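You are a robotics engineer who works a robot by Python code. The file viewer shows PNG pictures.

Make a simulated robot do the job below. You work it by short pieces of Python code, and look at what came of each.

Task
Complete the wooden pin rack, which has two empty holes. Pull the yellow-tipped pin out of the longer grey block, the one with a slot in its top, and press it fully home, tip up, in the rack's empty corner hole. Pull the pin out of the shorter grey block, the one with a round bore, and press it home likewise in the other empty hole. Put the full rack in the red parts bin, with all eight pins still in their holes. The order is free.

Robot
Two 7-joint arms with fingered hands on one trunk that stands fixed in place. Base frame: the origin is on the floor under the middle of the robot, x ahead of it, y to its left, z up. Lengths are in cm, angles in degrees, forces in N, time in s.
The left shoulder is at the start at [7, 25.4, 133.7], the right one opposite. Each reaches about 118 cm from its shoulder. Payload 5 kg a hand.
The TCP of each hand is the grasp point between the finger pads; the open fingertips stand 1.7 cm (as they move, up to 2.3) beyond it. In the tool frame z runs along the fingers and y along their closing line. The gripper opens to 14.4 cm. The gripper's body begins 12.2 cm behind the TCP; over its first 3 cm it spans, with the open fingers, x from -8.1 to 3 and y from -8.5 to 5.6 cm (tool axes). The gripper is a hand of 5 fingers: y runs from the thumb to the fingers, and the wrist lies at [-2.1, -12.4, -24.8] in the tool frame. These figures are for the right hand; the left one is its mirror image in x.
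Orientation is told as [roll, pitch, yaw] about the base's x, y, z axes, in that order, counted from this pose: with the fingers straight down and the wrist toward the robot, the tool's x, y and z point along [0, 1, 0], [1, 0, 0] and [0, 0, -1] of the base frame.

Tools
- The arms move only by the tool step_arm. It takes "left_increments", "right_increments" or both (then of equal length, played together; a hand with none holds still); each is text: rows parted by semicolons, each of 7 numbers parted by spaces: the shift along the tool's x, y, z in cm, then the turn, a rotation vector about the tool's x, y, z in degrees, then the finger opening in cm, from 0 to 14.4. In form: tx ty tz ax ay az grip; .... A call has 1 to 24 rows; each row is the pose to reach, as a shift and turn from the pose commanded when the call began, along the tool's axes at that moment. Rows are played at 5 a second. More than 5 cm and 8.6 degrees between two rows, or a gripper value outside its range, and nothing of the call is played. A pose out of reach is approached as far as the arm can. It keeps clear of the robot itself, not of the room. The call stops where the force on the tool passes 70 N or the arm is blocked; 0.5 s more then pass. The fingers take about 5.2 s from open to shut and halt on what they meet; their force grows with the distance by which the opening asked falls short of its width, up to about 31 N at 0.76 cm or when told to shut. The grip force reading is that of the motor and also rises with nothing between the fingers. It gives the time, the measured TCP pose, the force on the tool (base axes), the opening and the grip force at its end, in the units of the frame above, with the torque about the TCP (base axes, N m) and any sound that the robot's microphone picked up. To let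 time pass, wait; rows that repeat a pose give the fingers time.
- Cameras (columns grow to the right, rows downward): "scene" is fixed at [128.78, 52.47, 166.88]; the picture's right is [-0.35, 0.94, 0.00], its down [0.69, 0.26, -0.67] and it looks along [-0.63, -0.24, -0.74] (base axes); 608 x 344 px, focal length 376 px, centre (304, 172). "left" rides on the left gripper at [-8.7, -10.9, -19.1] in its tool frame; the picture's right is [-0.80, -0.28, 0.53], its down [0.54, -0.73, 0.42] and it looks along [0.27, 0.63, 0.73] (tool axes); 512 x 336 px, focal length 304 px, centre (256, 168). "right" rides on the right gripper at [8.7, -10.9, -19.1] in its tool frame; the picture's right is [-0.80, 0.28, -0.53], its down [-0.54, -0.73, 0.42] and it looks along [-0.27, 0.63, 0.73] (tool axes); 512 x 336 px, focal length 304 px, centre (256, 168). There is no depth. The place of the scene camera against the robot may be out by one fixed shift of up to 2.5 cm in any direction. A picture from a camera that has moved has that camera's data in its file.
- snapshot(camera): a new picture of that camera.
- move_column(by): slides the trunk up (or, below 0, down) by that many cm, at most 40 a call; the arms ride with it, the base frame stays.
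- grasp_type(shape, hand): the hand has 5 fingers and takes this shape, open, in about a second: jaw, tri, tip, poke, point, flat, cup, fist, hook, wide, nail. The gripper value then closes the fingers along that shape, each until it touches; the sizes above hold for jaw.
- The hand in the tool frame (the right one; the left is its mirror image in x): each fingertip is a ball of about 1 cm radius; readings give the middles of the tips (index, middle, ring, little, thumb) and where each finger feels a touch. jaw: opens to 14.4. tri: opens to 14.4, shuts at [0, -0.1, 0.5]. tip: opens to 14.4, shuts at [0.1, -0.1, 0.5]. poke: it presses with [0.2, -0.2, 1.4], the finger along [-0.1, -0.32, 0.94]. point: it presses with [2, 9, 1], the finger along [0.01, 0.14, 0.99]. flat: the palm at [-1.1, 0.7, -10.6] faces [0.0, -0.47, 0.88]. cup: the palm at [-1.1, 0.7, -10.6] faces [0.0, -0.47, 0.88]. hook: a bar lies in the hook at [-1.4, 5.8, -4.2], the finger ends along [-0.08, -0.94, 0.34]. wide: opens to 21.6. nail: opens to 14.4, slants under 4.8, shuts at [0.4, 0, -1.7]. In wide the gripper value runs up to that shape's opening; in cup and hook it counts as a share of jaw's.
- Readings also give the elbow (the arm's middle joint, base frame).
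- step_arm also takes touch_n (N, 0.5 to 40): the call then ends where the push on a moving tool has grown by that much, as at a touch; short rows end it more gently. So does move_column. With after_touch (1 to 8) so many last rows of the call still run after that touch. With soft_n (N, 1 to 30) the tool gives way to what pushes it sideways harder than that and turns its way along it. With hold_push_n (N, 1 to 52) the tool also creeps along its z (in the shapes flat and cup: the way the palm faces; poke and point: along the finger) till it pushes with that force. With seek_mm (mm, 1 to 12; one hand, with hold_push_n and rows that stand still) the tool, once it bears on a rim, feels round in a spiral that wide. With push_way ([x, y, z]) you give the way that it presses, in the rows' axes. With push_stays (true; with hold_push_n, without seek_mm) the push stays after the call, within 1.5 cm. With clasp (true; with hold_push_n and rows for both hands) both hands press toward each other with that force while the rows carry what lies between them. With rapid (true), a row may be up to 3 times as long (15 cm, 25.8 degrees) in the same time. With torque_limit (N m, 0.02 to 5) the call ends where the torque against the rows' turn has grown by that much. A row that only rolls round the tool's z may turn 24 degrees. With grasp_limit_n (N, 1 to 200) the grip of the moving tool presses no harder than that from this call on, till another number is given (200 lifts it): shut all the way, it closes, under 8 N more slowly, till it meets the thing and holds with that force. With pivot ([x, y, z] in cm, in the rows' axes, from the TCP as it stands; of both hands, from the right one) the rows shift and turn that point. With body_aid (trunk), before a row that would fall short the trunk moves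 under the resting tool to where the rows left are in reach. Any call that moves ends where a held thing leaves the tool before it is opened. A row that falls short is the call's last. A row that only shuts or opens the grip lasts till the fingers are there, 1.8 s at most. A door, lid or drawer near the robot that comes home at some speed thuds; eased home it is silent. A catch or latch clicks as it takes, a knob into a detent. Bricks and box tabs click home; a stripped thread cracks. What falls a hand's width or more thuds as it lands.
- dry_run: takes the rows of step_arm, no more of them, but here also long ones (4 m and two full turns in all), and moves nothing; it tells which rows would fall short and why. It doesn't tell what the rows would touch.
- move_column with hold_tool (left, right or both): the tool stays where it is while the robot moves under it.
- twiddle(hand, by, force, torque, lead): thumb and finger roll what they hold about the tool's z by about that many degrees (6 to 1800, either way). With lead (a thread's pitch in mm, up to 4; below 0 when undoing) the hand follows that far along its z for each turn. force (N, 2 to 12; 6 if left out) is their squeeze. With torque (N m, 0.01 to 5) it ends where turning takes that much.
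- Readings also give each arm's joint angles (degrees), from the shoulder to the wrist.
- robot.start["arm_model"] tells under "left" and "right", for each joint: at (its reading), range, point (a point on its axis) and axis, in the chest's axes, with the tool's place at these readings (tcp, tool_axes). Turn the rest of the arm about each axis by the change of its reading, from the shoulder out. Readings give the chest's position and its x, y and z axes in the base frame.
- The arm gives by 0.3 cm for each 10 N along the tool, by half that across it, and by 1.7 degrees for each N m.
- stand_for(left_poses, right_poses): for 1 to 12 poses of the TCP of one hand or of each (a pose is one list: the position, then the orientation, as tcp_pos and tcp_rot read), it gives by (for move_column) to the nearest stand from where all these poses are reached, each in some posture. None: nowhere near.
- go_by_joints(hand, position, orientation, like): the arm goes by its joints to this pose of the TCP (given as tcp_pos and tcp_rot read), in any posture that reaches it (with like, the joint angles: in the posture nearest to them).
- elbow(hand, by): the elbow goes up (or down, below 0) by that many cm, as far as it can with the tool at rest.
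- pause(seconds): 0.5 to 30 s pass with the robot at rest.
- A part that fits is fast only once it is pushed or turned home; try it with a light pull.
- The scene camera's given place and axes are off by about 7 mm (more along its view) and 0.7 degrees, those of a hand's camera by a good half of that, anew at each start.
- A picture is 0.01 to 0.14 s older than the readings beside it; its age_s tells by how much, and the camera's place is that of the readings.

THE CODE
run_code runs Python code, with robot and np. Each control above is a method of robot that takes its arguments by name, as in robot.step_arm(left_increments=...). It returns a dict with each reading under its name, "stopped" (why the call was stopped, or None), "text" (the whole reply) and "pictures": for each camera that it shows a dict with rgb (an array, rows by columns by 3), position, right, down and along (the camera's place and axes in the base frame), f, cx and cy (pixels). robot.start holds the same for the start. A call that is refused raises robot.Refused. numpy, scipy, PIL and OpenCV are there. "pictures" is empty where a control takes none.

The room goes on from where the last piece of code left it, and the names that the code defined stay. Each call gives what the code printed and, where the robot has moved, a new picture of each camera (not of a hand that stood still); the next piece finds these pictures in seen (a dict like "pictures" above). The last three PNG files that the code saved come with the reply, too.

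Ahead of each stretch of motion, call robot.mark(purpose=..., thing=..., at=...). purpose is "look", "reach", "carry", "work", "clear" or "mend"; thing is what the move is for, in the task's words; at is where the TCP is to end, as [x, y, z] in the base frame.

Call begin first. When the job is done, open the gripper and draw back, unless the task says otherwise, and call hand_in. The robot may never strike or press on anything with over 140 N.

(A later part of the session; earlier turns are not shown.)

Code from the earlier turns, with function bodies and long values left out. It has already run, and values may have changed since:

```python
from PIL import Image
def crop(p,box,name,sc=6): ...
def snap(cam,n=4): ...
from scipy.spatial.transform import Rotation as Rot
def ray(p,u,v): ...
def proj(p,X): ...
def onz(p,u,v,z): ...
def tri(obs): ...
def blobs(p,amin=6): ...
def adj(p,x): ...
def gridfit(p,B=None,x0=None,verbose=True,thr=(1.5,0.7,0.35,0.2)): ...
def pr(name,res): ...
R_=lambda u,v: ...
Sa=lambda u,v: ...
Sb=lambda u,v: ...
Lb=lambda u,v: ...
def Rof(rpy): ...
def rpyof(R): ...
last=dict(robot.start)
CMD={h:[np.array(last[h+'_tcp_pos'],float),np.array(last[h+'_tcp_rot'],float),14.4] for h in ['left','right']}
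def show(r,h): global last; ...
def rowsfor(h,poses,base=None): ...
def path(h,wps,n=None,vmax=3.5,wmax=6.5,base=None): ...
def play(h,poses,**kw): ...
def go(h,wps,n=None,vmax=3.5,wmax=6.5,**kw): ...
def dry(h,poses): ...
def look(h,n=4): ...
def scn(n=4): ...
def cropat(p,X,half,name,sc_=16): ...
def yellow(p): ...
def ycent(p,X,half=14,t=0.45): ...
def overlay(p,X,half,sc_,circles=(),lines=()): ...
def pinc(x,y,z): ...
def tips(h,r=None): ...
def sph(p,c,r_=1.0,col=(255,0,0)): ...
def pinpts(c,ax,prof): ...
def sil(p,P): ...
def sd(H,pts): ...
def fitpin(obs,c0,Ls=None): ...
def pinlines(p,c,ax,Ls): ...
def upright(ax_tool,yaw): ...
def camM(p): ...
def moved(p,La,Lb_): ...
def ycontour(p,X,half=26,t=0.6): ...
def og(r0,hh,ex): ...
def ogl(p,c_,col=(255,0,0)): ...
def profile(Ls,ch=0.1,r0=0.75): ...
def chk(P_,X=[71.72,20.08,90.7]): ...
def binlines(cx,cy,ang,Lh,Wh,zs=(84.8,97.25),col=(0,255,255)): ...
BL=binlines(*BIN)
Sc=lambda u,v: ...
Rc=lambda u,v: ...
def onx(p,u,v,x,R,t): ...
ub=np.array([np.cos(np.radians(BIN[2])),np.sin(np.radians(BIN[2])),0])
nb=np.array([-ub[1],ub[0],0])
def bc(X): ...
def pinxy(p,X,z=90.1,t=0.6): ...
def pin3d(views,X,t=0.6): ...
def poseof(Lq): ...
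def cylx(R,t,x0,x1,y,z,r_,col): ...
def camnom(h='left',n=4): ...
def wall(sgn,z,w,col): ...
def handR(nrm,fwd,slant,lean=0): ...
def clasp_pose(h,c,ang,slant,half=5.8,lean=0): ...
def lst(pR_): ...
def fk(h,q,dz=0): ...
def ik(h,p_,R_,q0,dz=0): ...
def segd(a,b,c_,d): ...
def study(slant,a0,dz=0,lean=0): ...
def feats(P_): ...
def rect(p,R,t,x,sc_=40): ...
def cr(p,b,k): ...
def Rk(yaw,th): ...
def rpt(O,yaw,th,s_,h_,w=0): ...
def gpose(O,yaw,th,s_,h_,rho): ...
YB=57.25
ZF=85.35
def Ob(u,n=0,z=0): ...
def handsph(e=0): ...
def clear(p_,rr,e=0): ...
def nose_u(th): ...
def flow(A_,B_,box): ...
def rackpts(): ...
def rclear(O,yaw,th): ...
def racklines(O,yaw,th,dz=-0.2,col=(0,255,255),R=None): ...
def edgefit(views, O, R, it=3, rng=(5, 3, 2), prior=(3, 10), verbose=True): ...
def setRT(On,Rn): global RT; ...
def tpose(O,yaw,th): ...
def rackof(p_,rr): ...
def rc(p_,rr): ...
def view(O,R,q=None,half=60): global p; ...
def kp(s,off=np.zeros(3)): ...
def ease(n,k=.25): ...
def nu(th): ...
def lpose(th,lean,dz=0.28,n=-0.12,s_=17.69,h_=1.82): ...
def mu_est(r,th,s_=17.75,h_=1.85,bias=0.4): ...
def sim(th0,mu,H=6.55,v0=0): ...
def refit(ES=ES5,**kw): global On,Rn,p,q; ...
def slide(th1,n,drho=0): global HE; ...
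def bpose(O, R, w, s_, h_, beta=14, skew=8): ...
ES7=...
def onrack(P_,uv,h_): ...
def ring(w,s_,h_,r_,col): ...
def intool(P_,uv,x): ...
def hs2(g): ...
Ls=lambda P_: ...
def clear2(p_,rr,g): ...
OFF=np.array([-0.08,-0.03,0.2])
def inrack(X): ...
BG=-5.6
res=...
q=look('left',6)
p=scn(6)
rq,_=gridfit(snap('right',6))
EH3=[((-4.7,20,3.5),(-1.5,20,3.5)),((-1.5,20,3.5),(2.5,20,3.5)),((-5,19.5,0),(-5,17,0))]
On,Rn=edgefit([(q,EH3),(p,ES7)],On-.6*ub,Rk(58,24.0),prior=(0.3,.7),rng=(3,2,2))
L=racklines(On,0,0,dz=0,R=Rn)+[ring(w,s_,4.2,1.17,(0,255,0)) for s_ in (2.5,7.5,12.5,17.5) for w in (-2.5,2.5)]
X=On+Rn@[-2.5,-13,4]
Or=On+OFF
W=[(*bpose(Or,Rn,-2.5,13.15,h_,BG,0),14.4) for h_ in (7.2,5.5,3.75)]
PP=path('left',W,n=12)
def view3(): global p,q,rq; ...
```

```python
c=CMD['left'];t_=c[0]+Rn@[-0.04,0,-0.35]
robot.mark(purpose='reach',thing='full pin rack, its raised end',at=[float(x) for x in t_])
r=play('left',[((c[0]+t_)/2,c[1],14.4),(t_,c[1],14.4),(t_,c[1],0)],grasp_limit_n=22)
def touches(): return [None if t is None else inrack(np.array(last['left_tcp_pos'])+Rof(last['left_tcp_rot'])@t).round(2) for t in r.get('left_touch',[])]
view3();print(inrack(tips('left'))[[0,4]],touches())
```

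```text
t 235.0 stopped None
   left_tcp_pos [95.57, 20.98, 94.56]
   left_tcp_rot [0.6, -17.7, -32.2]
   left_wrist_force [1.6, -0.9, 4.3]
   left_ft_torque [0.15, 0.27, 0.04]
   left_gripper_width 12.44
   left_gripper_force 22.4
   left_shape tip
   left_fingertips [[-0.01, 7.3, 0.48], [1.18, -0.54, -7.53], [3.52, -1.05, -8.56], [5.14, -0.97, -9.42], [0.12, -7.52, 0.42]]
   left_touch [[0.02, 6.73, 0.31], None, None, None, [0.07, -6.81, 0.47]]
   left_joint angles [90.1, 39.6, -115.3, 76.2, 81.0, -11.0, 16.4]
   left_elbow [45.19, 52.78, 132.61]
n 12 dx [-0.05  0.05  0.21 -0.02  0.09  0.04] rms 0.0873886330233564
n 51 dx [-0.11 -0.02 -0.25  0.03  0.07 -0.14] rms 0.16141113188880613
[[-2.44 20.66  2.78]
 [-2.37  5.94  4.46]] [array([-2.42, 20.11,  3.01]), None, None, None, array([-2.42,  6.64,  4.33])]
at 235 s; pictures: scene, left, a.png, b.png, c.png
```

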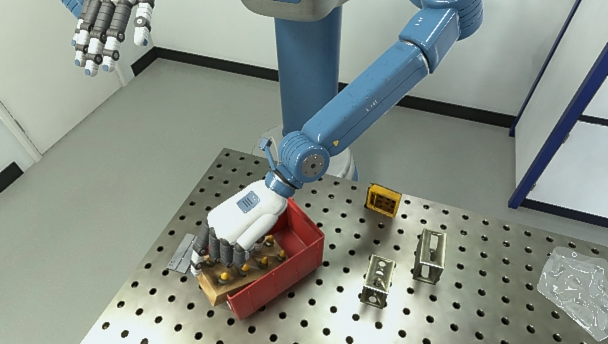

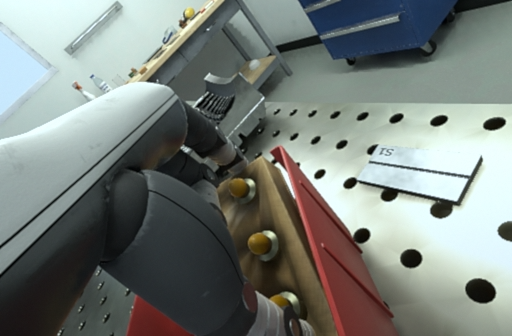

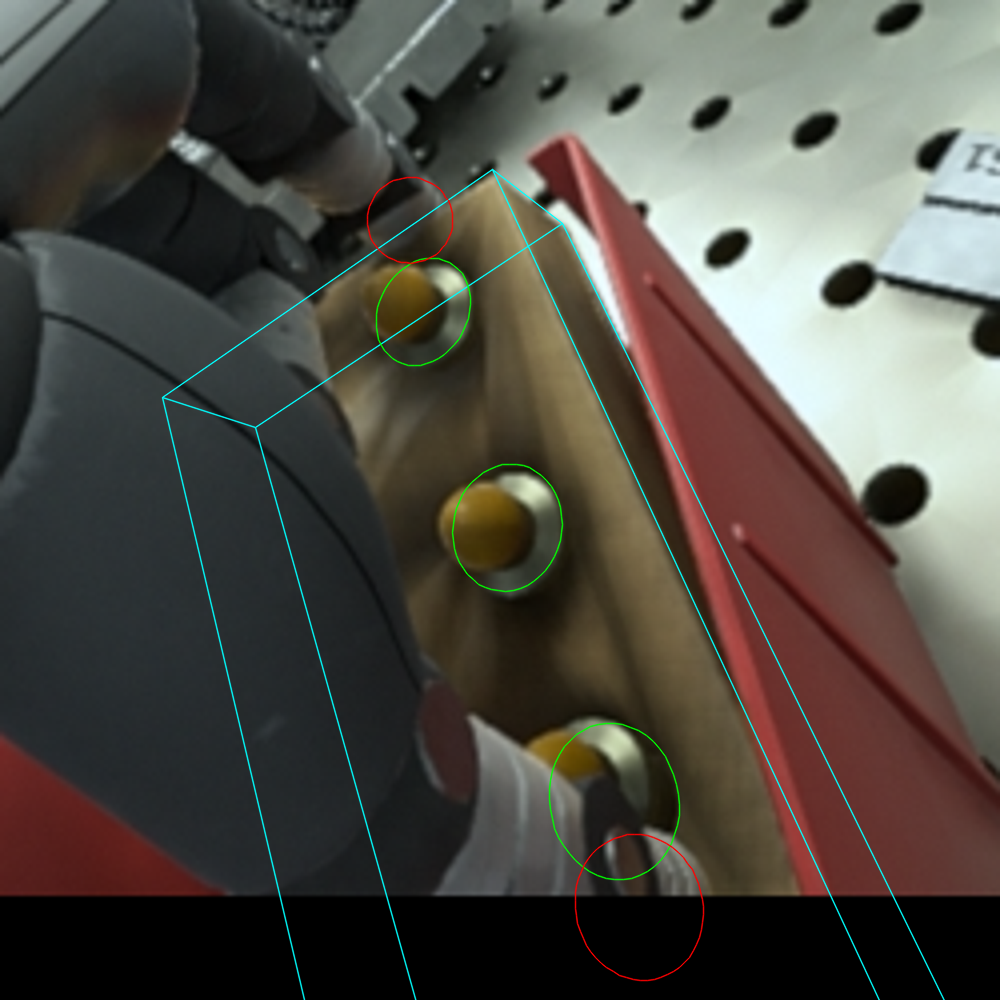

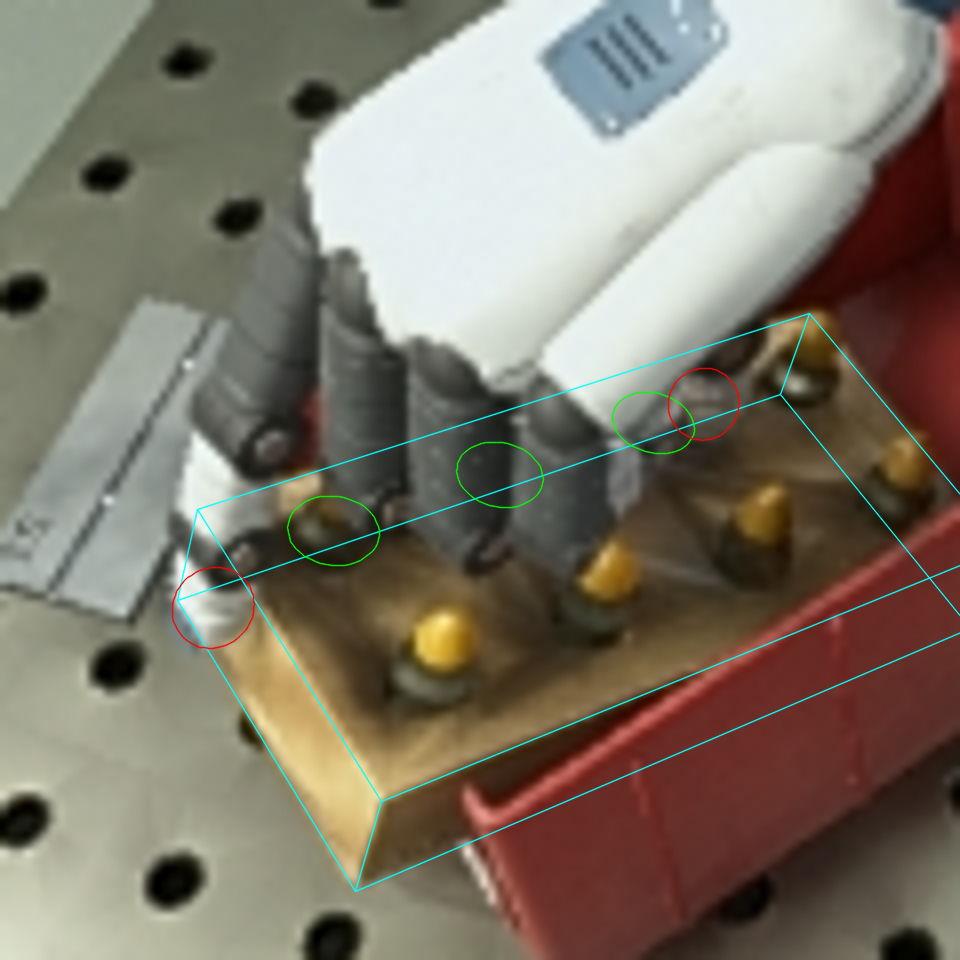

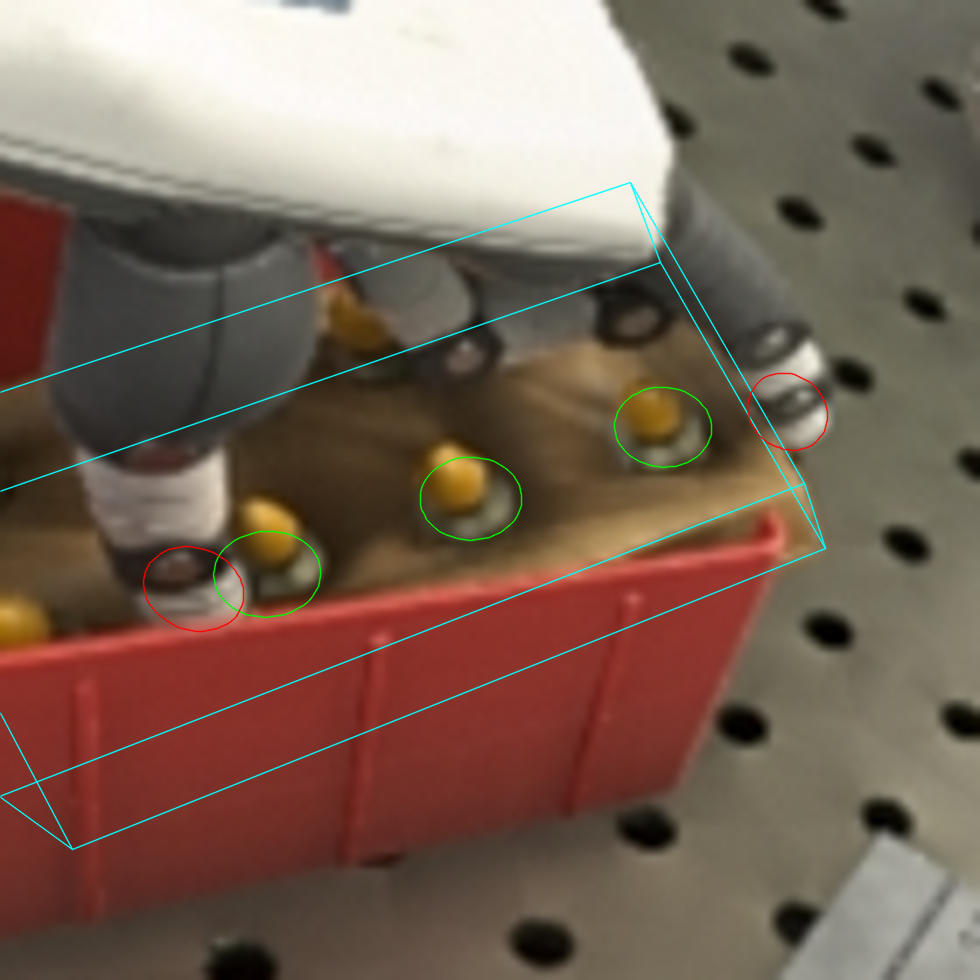

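```python
On=On-0.12*ub;th0=23.85;Rn=Rk(57.6,th0);setRT(On+OFF-[0,0,.2],Rn)
DP=CMD['left'][0]-np.array(last['left_tcp_pos']);DR=CMD['left'][1]-np.array(last['left_tcp_rot']);ZN=bc(On)[2]-ZF;print(DP,DR,bc(On))
def cpose(u,th,n=-0.1):
    a=tpose(Ob(u,n,ZN)+OFF,57.4,th);return (a[0]+DP,a[1]+DR,0)
PP=path('left',[cpose(-6.0,23.6,-0.15)],n=9)
robot.mark(purpose='carry',thing='full pin rack',at=[float(x) for x in cpose(-10.8,0)[0]])
r=play('left',PP);print(PP[-1])
O,R=rackof(r['left_tcp_pos'],r['left_tcp_rot']);On=O-OFF;Rn=R;print(bc(On),Rot.from_matrix(R).as_euler('xyz',degrees=True))
view3()
EH4=[((-4.8,20,3.5),(-4,20,3.5)),((-5,19.5,0),(-5,18.5,0)),((-5,20,.3),(-5,20,3.2)),((-5,16,3.5),(-5,8,3.5))]
ES8=[((0,20,0),(4.5,20,0)),((5,20,.3),(5,20,3.2)),((5,19.5,3.5),(5,15,3.5)),((-1.5,0,3.5),(0.5,0,3.5))]
On,Rn=edgefit([(q,EH4),(p,ES8)],On,Rn,prior=(0.2,.8),rng=(3,2,2));print(bc(On),Rot.from_matrix(Rn).as_euler('xyz',degrees=True));print(inrack(tips('left'))[[0,4]],touches())
```

```text
RT [  2.5  -13.04   5.47] grip centre in rack (w,s,h) [-2.51 13.47  3.5 ]
[-0.12  0.05 -0.23] [-0.14 -0.67 -0.24] [-3.66 -0.18 85.21]
t 237.1 stopped None
   left_tcp_pos [93.37, 22.14, 94.35]
   left_tcp_rot [0.8, -16.7, -32.9]
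   left_wrist_force [3.9, -1.9, 2.6]
   left_ft_torque [0.45, 0.62, -0.15]
   left_gripper_width 12.49
   left_gripper_force 21.6
   left_shape tip
   left_fingertips [[-0.03, 7.39, 0.54], [1.26, -0.3, -8.29], [3.52, -0.62, -9.26], [5.26, -0.81, -9.97], [0.12, -7.52, 0.42]]
   left_touch [[-0.15, 6.64, 0.37], None, None, None, [0.1, -6.8, 0.51]]
   left_joint angles [90.2, 42.4, -114.8, 80.0, 77.1, -12.5, 18.8]
   left_elbow [43.91, 54.54, 132.48]
(array([93.51, 22.27, 94.28]), array([  0.46, -18.12, -32.64]), 0)
[-6.27 -0.25 85.19] [-22.85  -0.19  56.96]
n 12 dx [-0.01  0.12  0.07 -0.    0.05 -0.05] rms 0.05000377074172211
n 55 dx [-0.11 -0.06 -0.23  0.06  0.07 -0.13] rms 0.16446682374172913
n 70 rms 0.46 dx [ 0.23 -0.04 -0.09 -0.01 -0.97 -1.25]
[-6.05  0.09 85.11] [-22.85  -1.56  56.18]
[[-2.36 20.73  2.89]
 [-2.55  5.92  4.61]] [array([-2.49, 20.01,  3.14]), None, None, None, array([-2.56,  6.63,  4.45])]
at 237 s; pictures: scene, left, a.png, b.png, c.png
```

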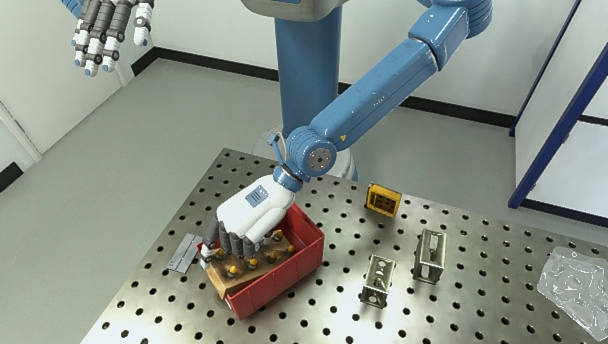

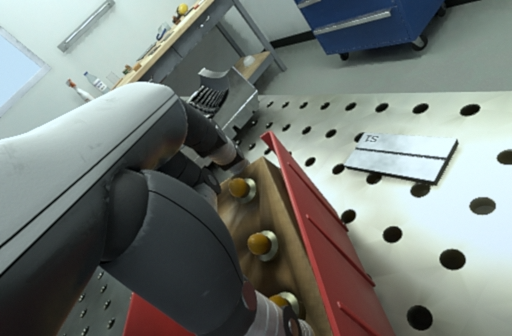

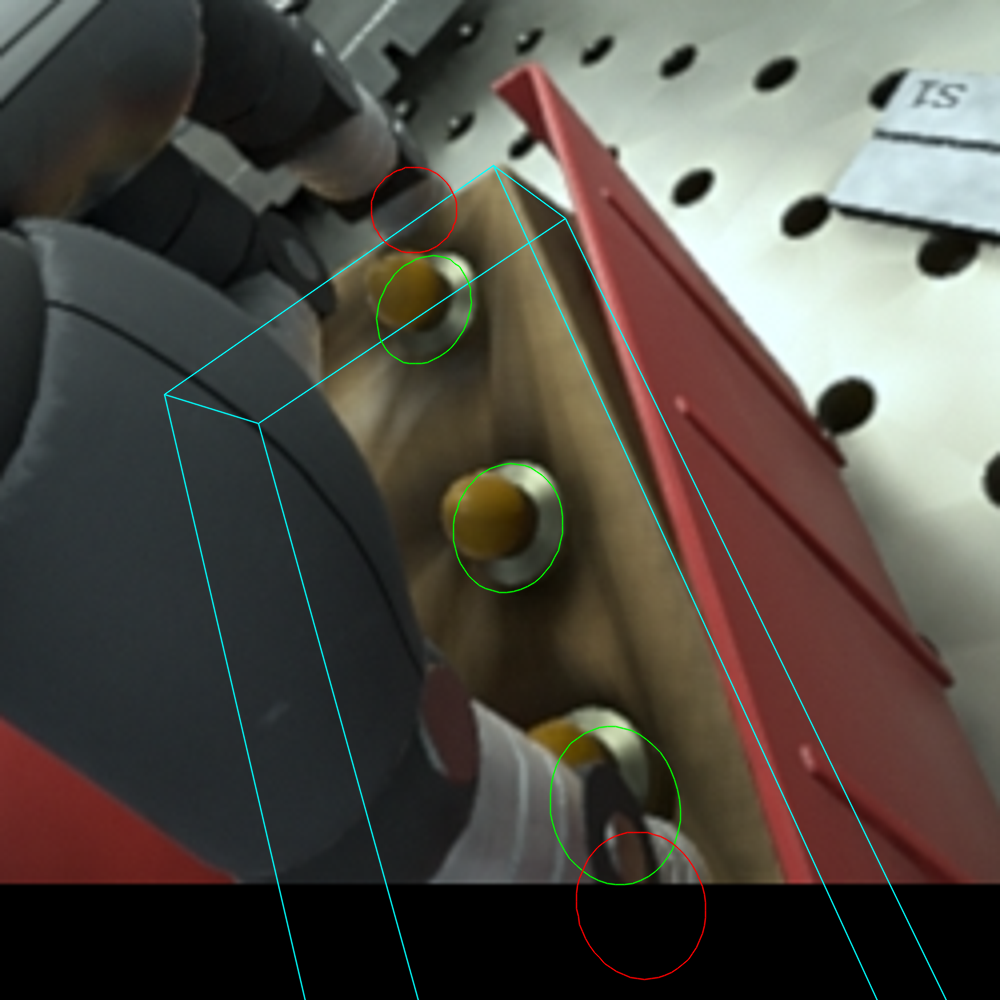

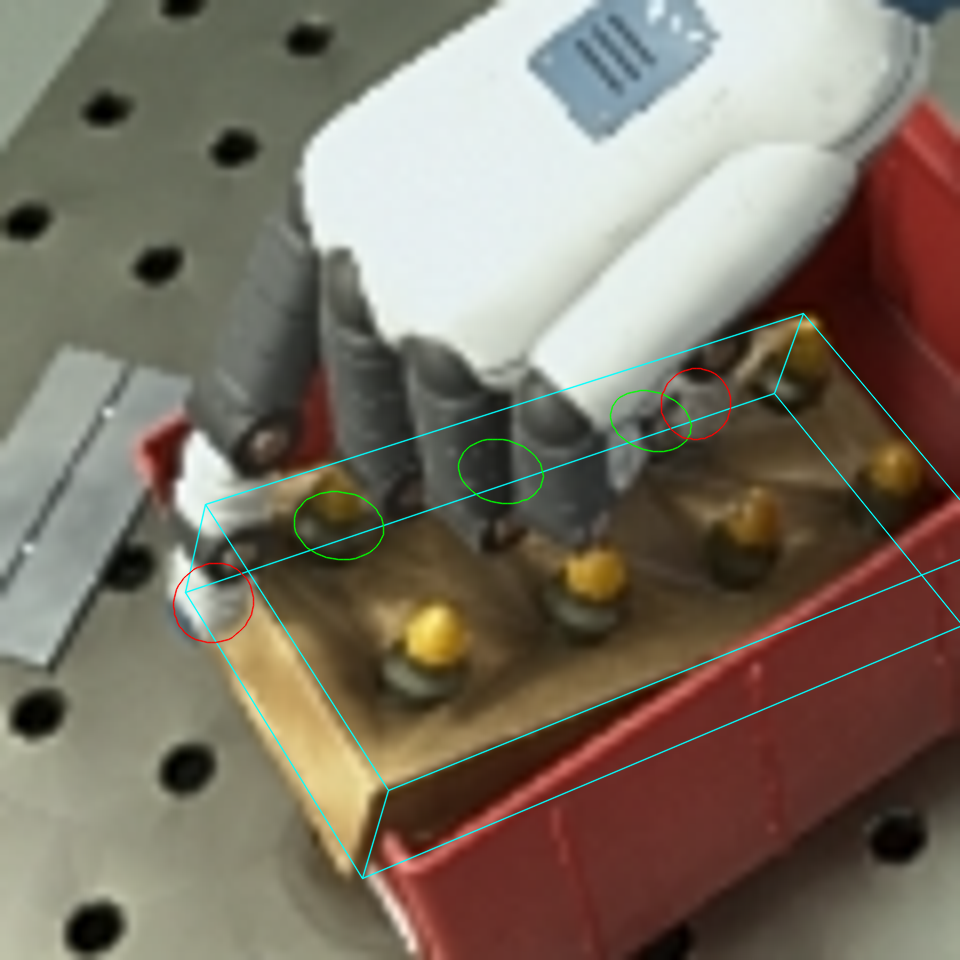

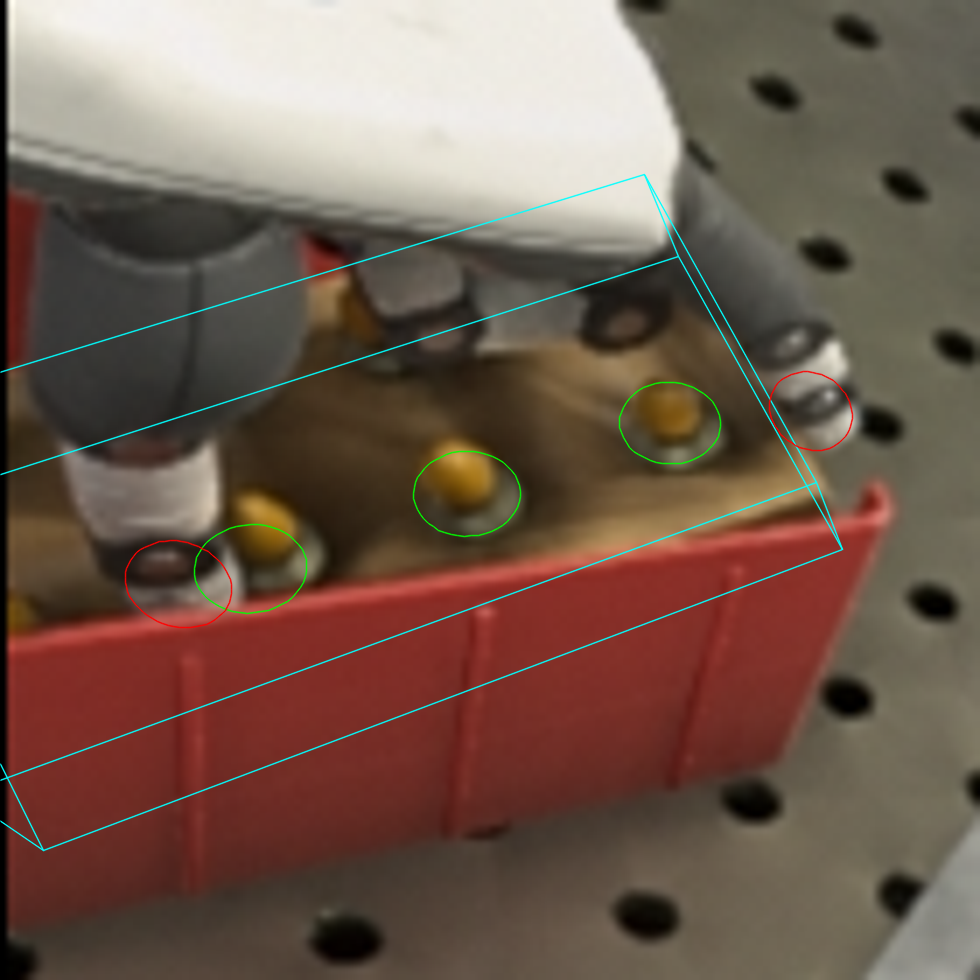

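```python
DP=DP+[0,0,0.12]
un=lambda th:-10.75+3.5*np.sin(np.radians(th))
PP=path('left',[cpose(-8.3,22.6,0),cpose(un(20)+.15,20,0.05),cpose(un(14),14,0.1),cpose(un(7),7,0.1)],n=18)
res=robot.dry_run(left_increments=rowsfor('left',PP))['text'];print(res)
if 'every row is in reach' in res:
    r=play('left',PP);print(PP[-1])
    O,R=rackof(r['left_tcp_pos'],r['left_tcp_rot']);On=O-OFF;Rn=R;print(bc(On),Rot.from_matrix(R).as_euler('xyz',degrees=True))
    F=np.array(r['left_wrist_force']);print('Fu',F@ub,'Fn',F@nb,'M',np.array(r['left_ft_torque'])@nb)
    view3();print(touches(),clear2(np.array(r['left_tcp_pos']),r['left_tcp_rot'],12.9))
    Image.fromarray(overlay(p,Ob(0,0,5),75,7,lines=racklines(On,0,0,dz=0,R=Rn)+[(a,(255,255,0)) for a,b in BL])).save('b.png')
```

```text
every row is in reach
left fingertips at the last pose, as now bent (base frame): [[98.0, 19.7, 90.6], [92.0, 24.9, 99.3], [92.9, 27.0, 100.3], [93.7, 28.6, 101.0], [85.5, 27.8, 90.4]]
t 240.8 stopped None
   left_tcp_pos [91.68, 23.64, 90.82]
   left_tcp_rot [0.6, -0.1, -32.9]
   left_wrist_force [2.8, -1.5, -0.5]
   left_ft_torque [0.37, 0.6, -0.03]
   left_gripper_width 12.51
   left_gripper_force 21.7
   left_shape tip
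   left_fingertips [[-0.05, 7.33, 0.54], [1.26, -0.3, -8.29], [3.52, -0.62, -9.26], [5.26, -0.81, -9.97], [-0.11, -7.45, 0.34]]
   left_touch [[-0.13, 6.68, 0.38], None, None, None, [-0.07, -6.65, 0.58]]
   left_joint angles [91.3, 36.9, -116.2, 72.7, 96.8, -28.7, 2.1]
   left_elbow [46.34, 50.85, 133.22]
(array([91.82, 23.66, 90.93]), array([  0.52,  -1.52, -32.65]), 0)
[-10.61   0.09  85.15] [-6.25  0.06 56.91]
Fu 3.1663709433522897 Fn 0.253170000383794 M 0.7047839621847932
n 20 dx [ 0.08 -0.01  0.24 -0.02  0.04  0.08] rms 0.14146191735385902
n 58 dx [-0.09 -0.04 -0.24  0.06  0.09 -0.13] rms 0.15954065816676247
[array([-2.62, 20.16,  2.92]), None, None, None, array([-2.6 ,  6.88,  4.15])] {'index': 0.45, 'thumb': 2.39, 'middle': 4.69, 'ring': 4.05, 'little': 1.82}
at 241 s; pictures: scene, left, a.png, c.png, b.png
```

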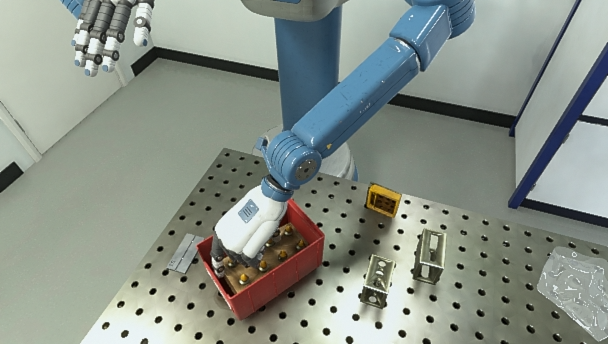

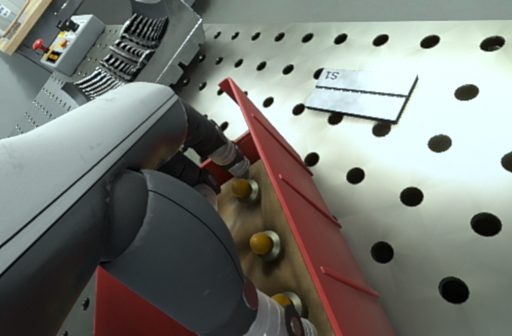

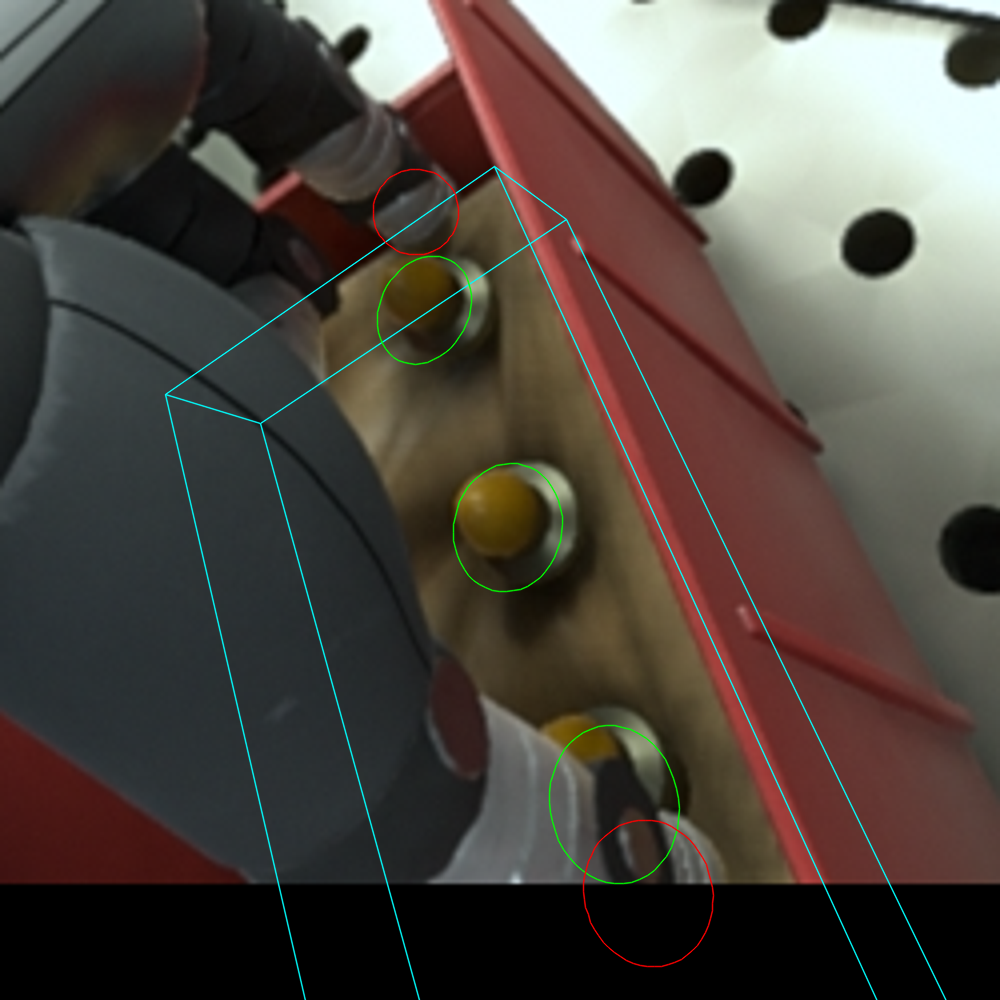

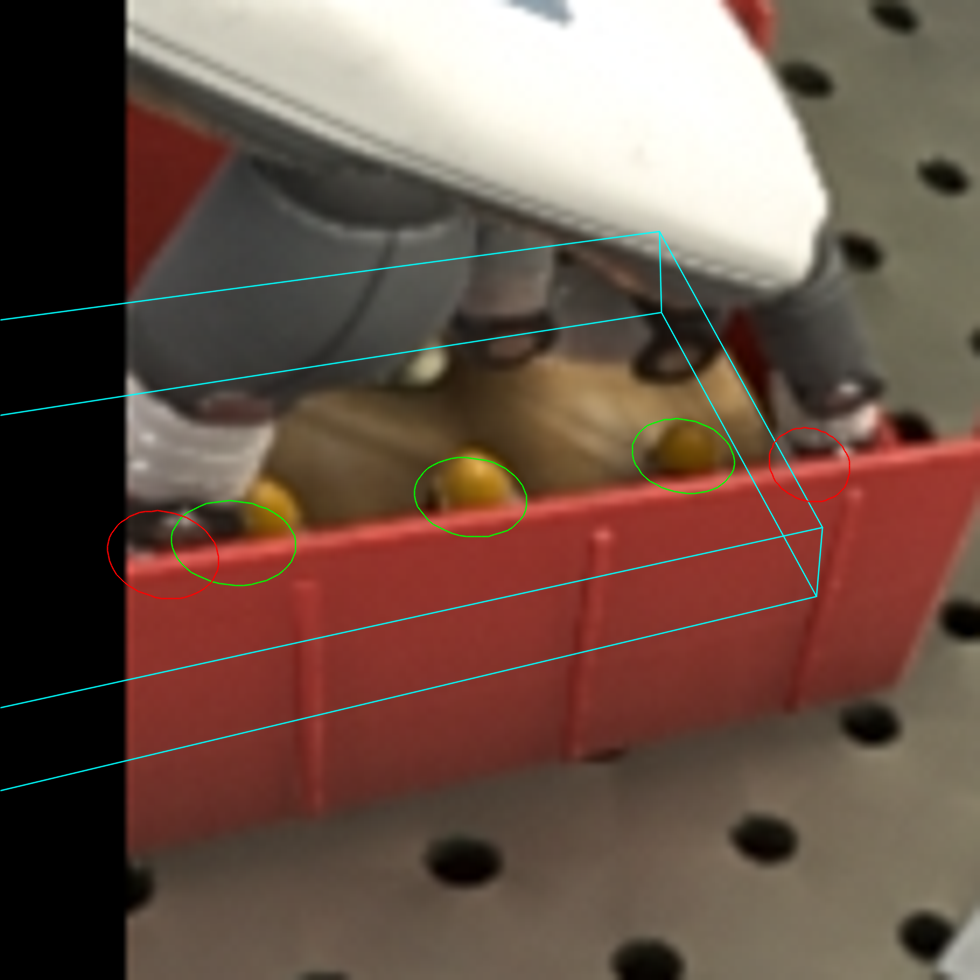

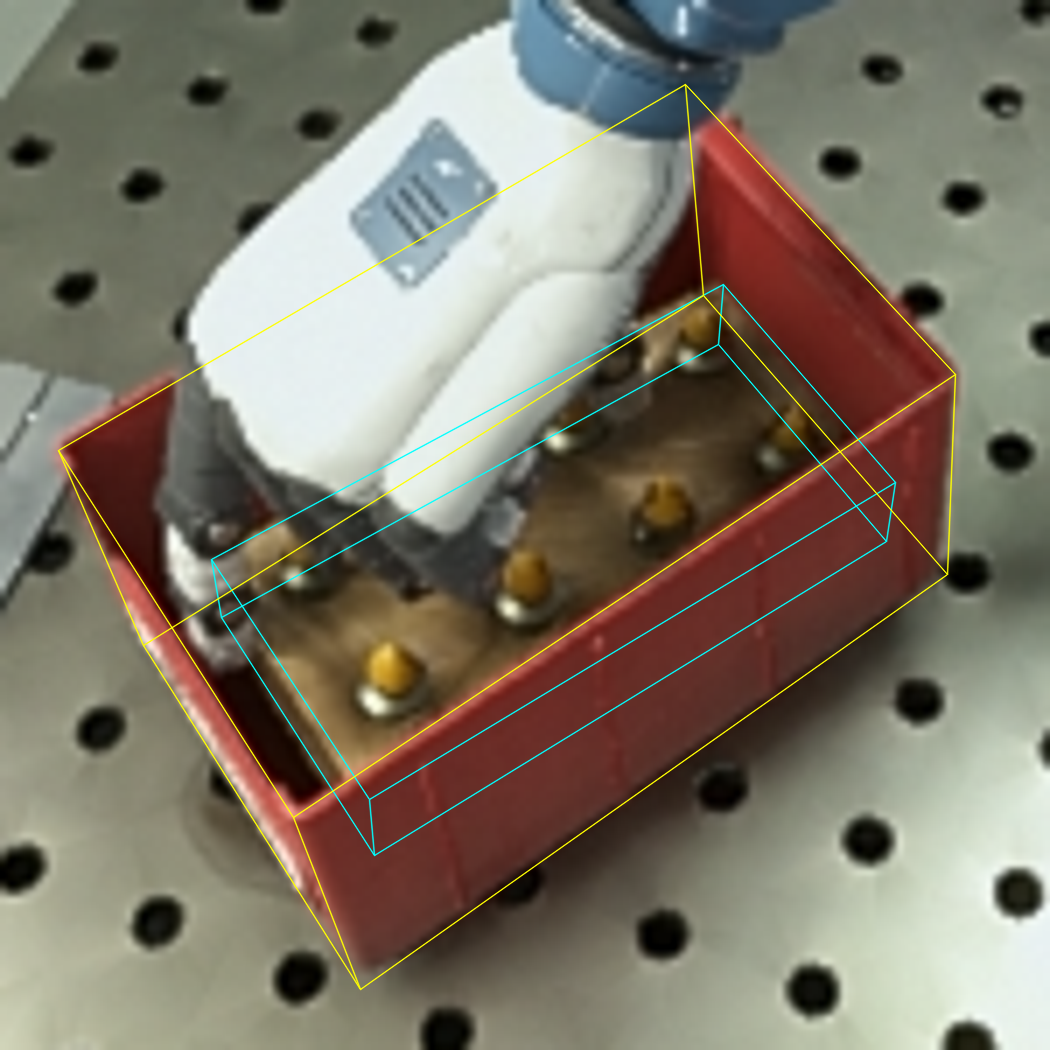

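```python
PP=path('left',[cpose(un(3.5)-.08,3.5,0.1),cpose(un(0)-.12,0.1,0.1)],n=9)
r=play('left',PP,touch_n=10);print(PP[-1])
O,R=rackof(r['left_tcp_pos'],r['left_tcp_rot']);On=O-OFF;Rn=R;print(bc(On),Rot.from_matrix(R).as_euler('xyz',degrees=True))
F=np.array(r['left_wrist_force']);print('Fu',F@ub,'Fn',F@nb,'M',np.array(r['left_ft_torque'])@nb)
view3();print(touches(),clear2(np.array(r['left_tcp_pos']),r['left_tcp_rot'],12.9))
Image.fromarray(overlay(p,Ob(0,0,5),75,7,lines=racklines(On,0,0,dz=0,R=Rn)+[(a,(255,255,0)) for a,b in BL])).save('b.png')
```

```text
t 242.9 stopped None
   left_tcp_pos [91.67, 23.52, 89.71]
   left_tcp_rot [0.6, 5.1, -32.7]
   left_wrist_force [-1.0, 1.4, 6.7]
   left_ft_torque [-0.2, -0.36, -0.01]
   left_gripper_width 12.45
   left_gripper_force 21.8
   left_shape tip
   left_fingertips [[0.1, 7.3, 0.51], [1.26, -0.3, -8.29], [3.52, -0.62, -9.26], [5.26, -0.81, -9.97], [-0.02, -7.52, 0.38]]
   left_touch [[0.0, 6.63, 0.45], None, None, None, [0.02, -6.71, 0.4]]
   left_joint angles [90.0, 33.7, -115.1, 67.6, 99.9, -34.7, -1.0]
   left_elbow [47.56, 48.59, 132.72]
(array([91.85, 23.64, 89.33]), array([  0.54,   5.38, -32.65]), 0)
[-11.    -0.07  85.24] [-1.05  0.08 57.12]
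Fu -1.598403272879584 Fn 0.6364801467821556 M -0.4109689389407801
n 21 dx [ 0.08 -0.    0.25  0.11  0.04  0.02] rms 0.10929086839947598
n 58 dx [-0.07  0.02 -0.03 -0.05  0.03 -0.09] rms 0.1551983527620767
[array([-2.49, 20.1 ,  2.86]), None, None, None, array([-2.51,  6.84,  4.34])] {'index': 0.12, 'thumb': 2.14, 'middle': 3.6, 'ring': 4.09, 'little': 1.84}
at 243 s; pictures: scene, left, a.png, c.png, b.png
```

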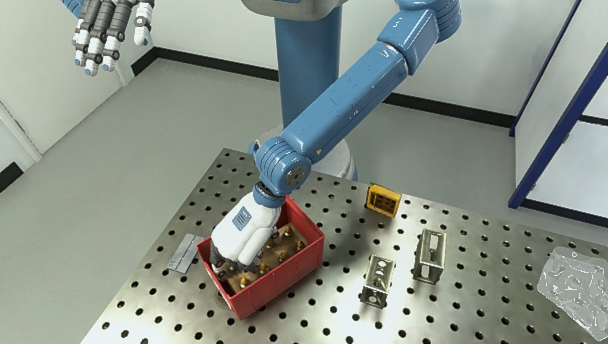

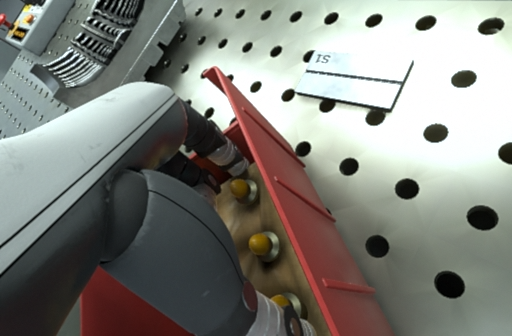

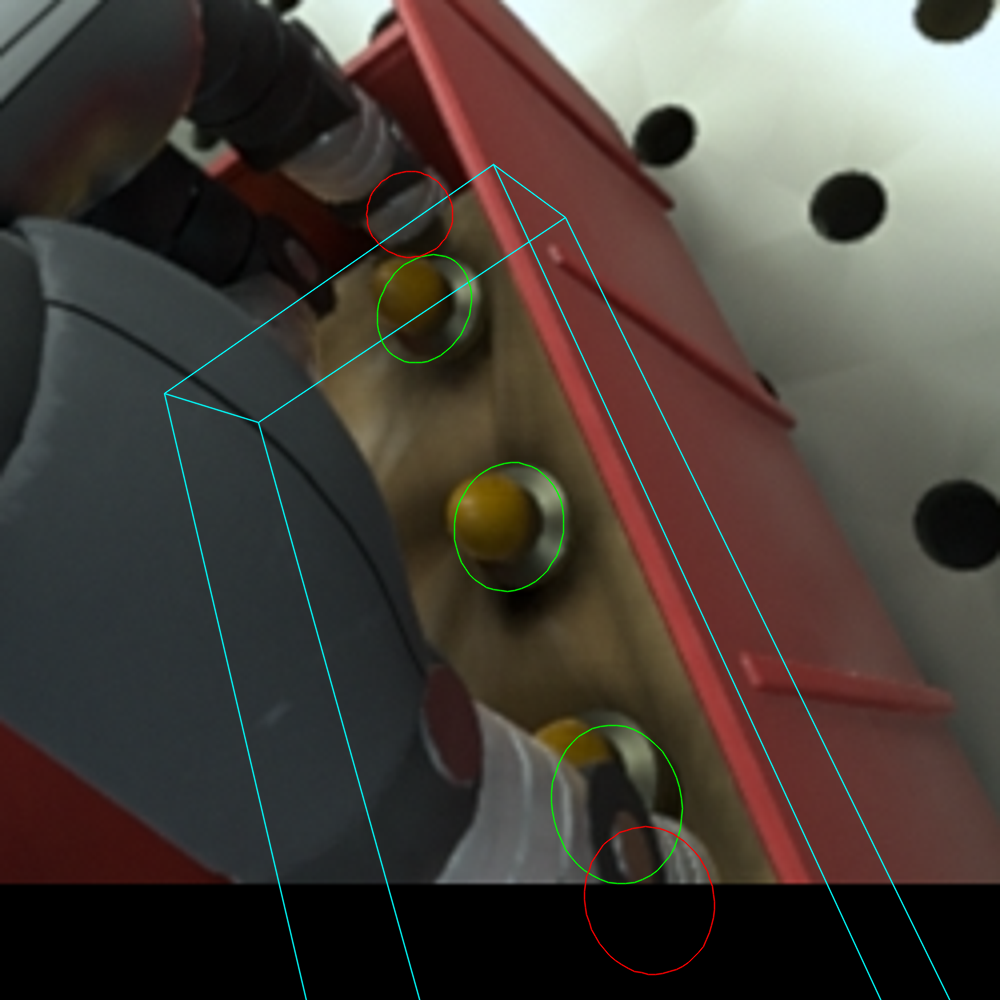

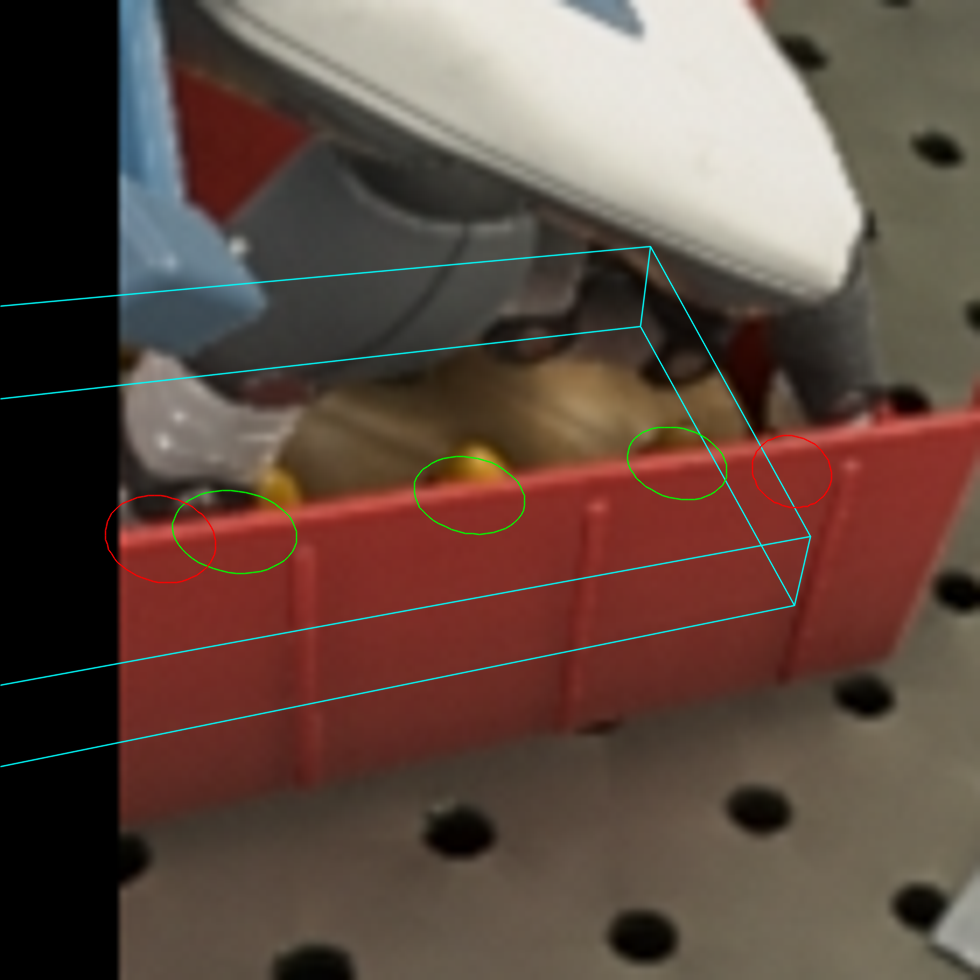

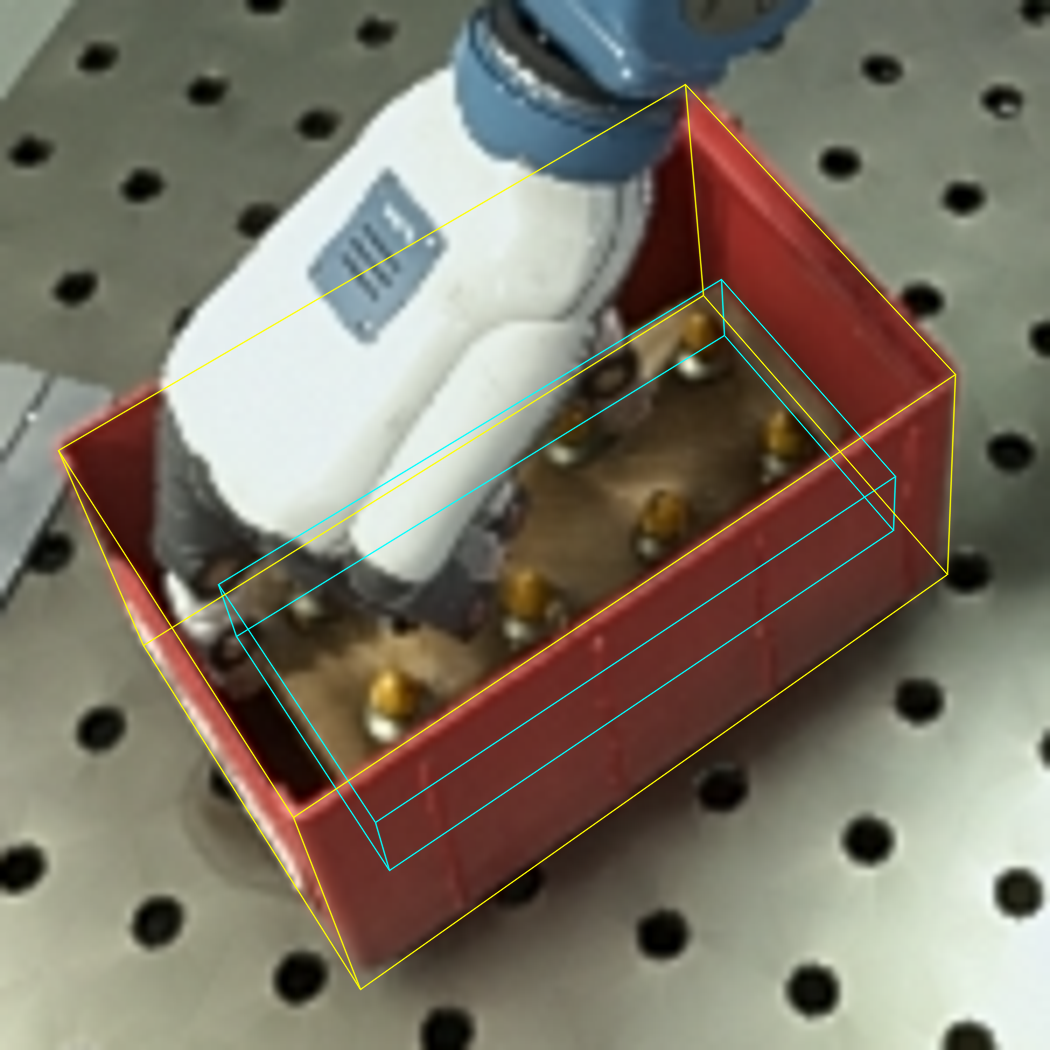

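```python
c=CMD['left'];b_=c[0]+[0,0,0.25]-0.2*ub
robot.mark(purpose='clear',thing='full pin rack',at=[float(x) for x in b_+[0,0,13]])
r=play('left',[(c[0]+[0,0,0.2]-0.05*ub,c[1],13.3),(b_,c[1],13.8),(b_,c[1],13.8)])
if not any(t is not None for t in r.get('left_touch',[None])[1:]) and np.linalg.norm(r['left_wrist_force'])<5:
    r=go('left',[(b_+[0,0,3],c[1],13.8),(b_+[0,0,13]-1.0*ub+0.8*nb,c[1]+[0,5,0],14.4)],n=14)
p=scn(4);q=look('left',2)
Image.fromarray(overlay(p,Ob(0,0,5),75,7,lines=[(a,(255,255,0)) for a,b in BL])).save('b.png')
Image.fromarray(q['rgb'].astype('uint8')).resize((1280,840),Image.BICUBIC).save('a.png')
```

```text
t 244.0 stopped None
   left_tcp_pos [91.63, 23.7, 89.7]
   left_tcp_rot [0.5, 5.6, -32.7]
   left_wrist_force [2.2, -1.4, 1.1]
   left_ft_torque [-0.06, -0.08, 0.02]
   left_gripper_width 13.49
   left_gripper_force 0.1
   left_shape tip
   left_fingertips [[0.01, 7.85, 0.56], [1.18, -0.37, -7.83], [3.56, -0.78, -9.09], [5.24, -0.8, -9.95], [-0.03, -8.1, 0.19]]
   left_touch [[-0.11, 6.79, 0.02], None, None, None, None]
   left_joint angles [90.1, 33.7, -115.2, 67.6, 99.9, -35.3, -0.9]
   left_elbow [47.8, 48.77, 132.76]
t 247.8 stopped None
   left_tcp_pos [91.22, 25.09, 102.6]
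   left_tcp_rot [0.6, 10.6, -32.6]
   left_wrist_force [-0.4, -0.2, 0.2]
   left_ft_torque [0.02, -0.01, -0.03]
   left_gripper_width 12.91
   left_gripper_force 0.1
   left_shape tip
   left_fingertips [[0.05, 8.04, 0.42], [1.2, -0.63, -6.76], [3.44, -0.97, -7.85], [5.17, -1.04, -8.82], [0.06, -8.28, 0.13]]
   left_joint angles [99.7, 34.6, -113.6, 68.8, 104.4, -49.6, -2.1]
   left_elbow [47.21, 49.33, 139.15]
n 40 dx [ 0.05 -0.12  0.11  0.12  0.13  0.12] rms 0.1786944115940537
at 249 s; pictures: scene, left, b.png, a.png
```

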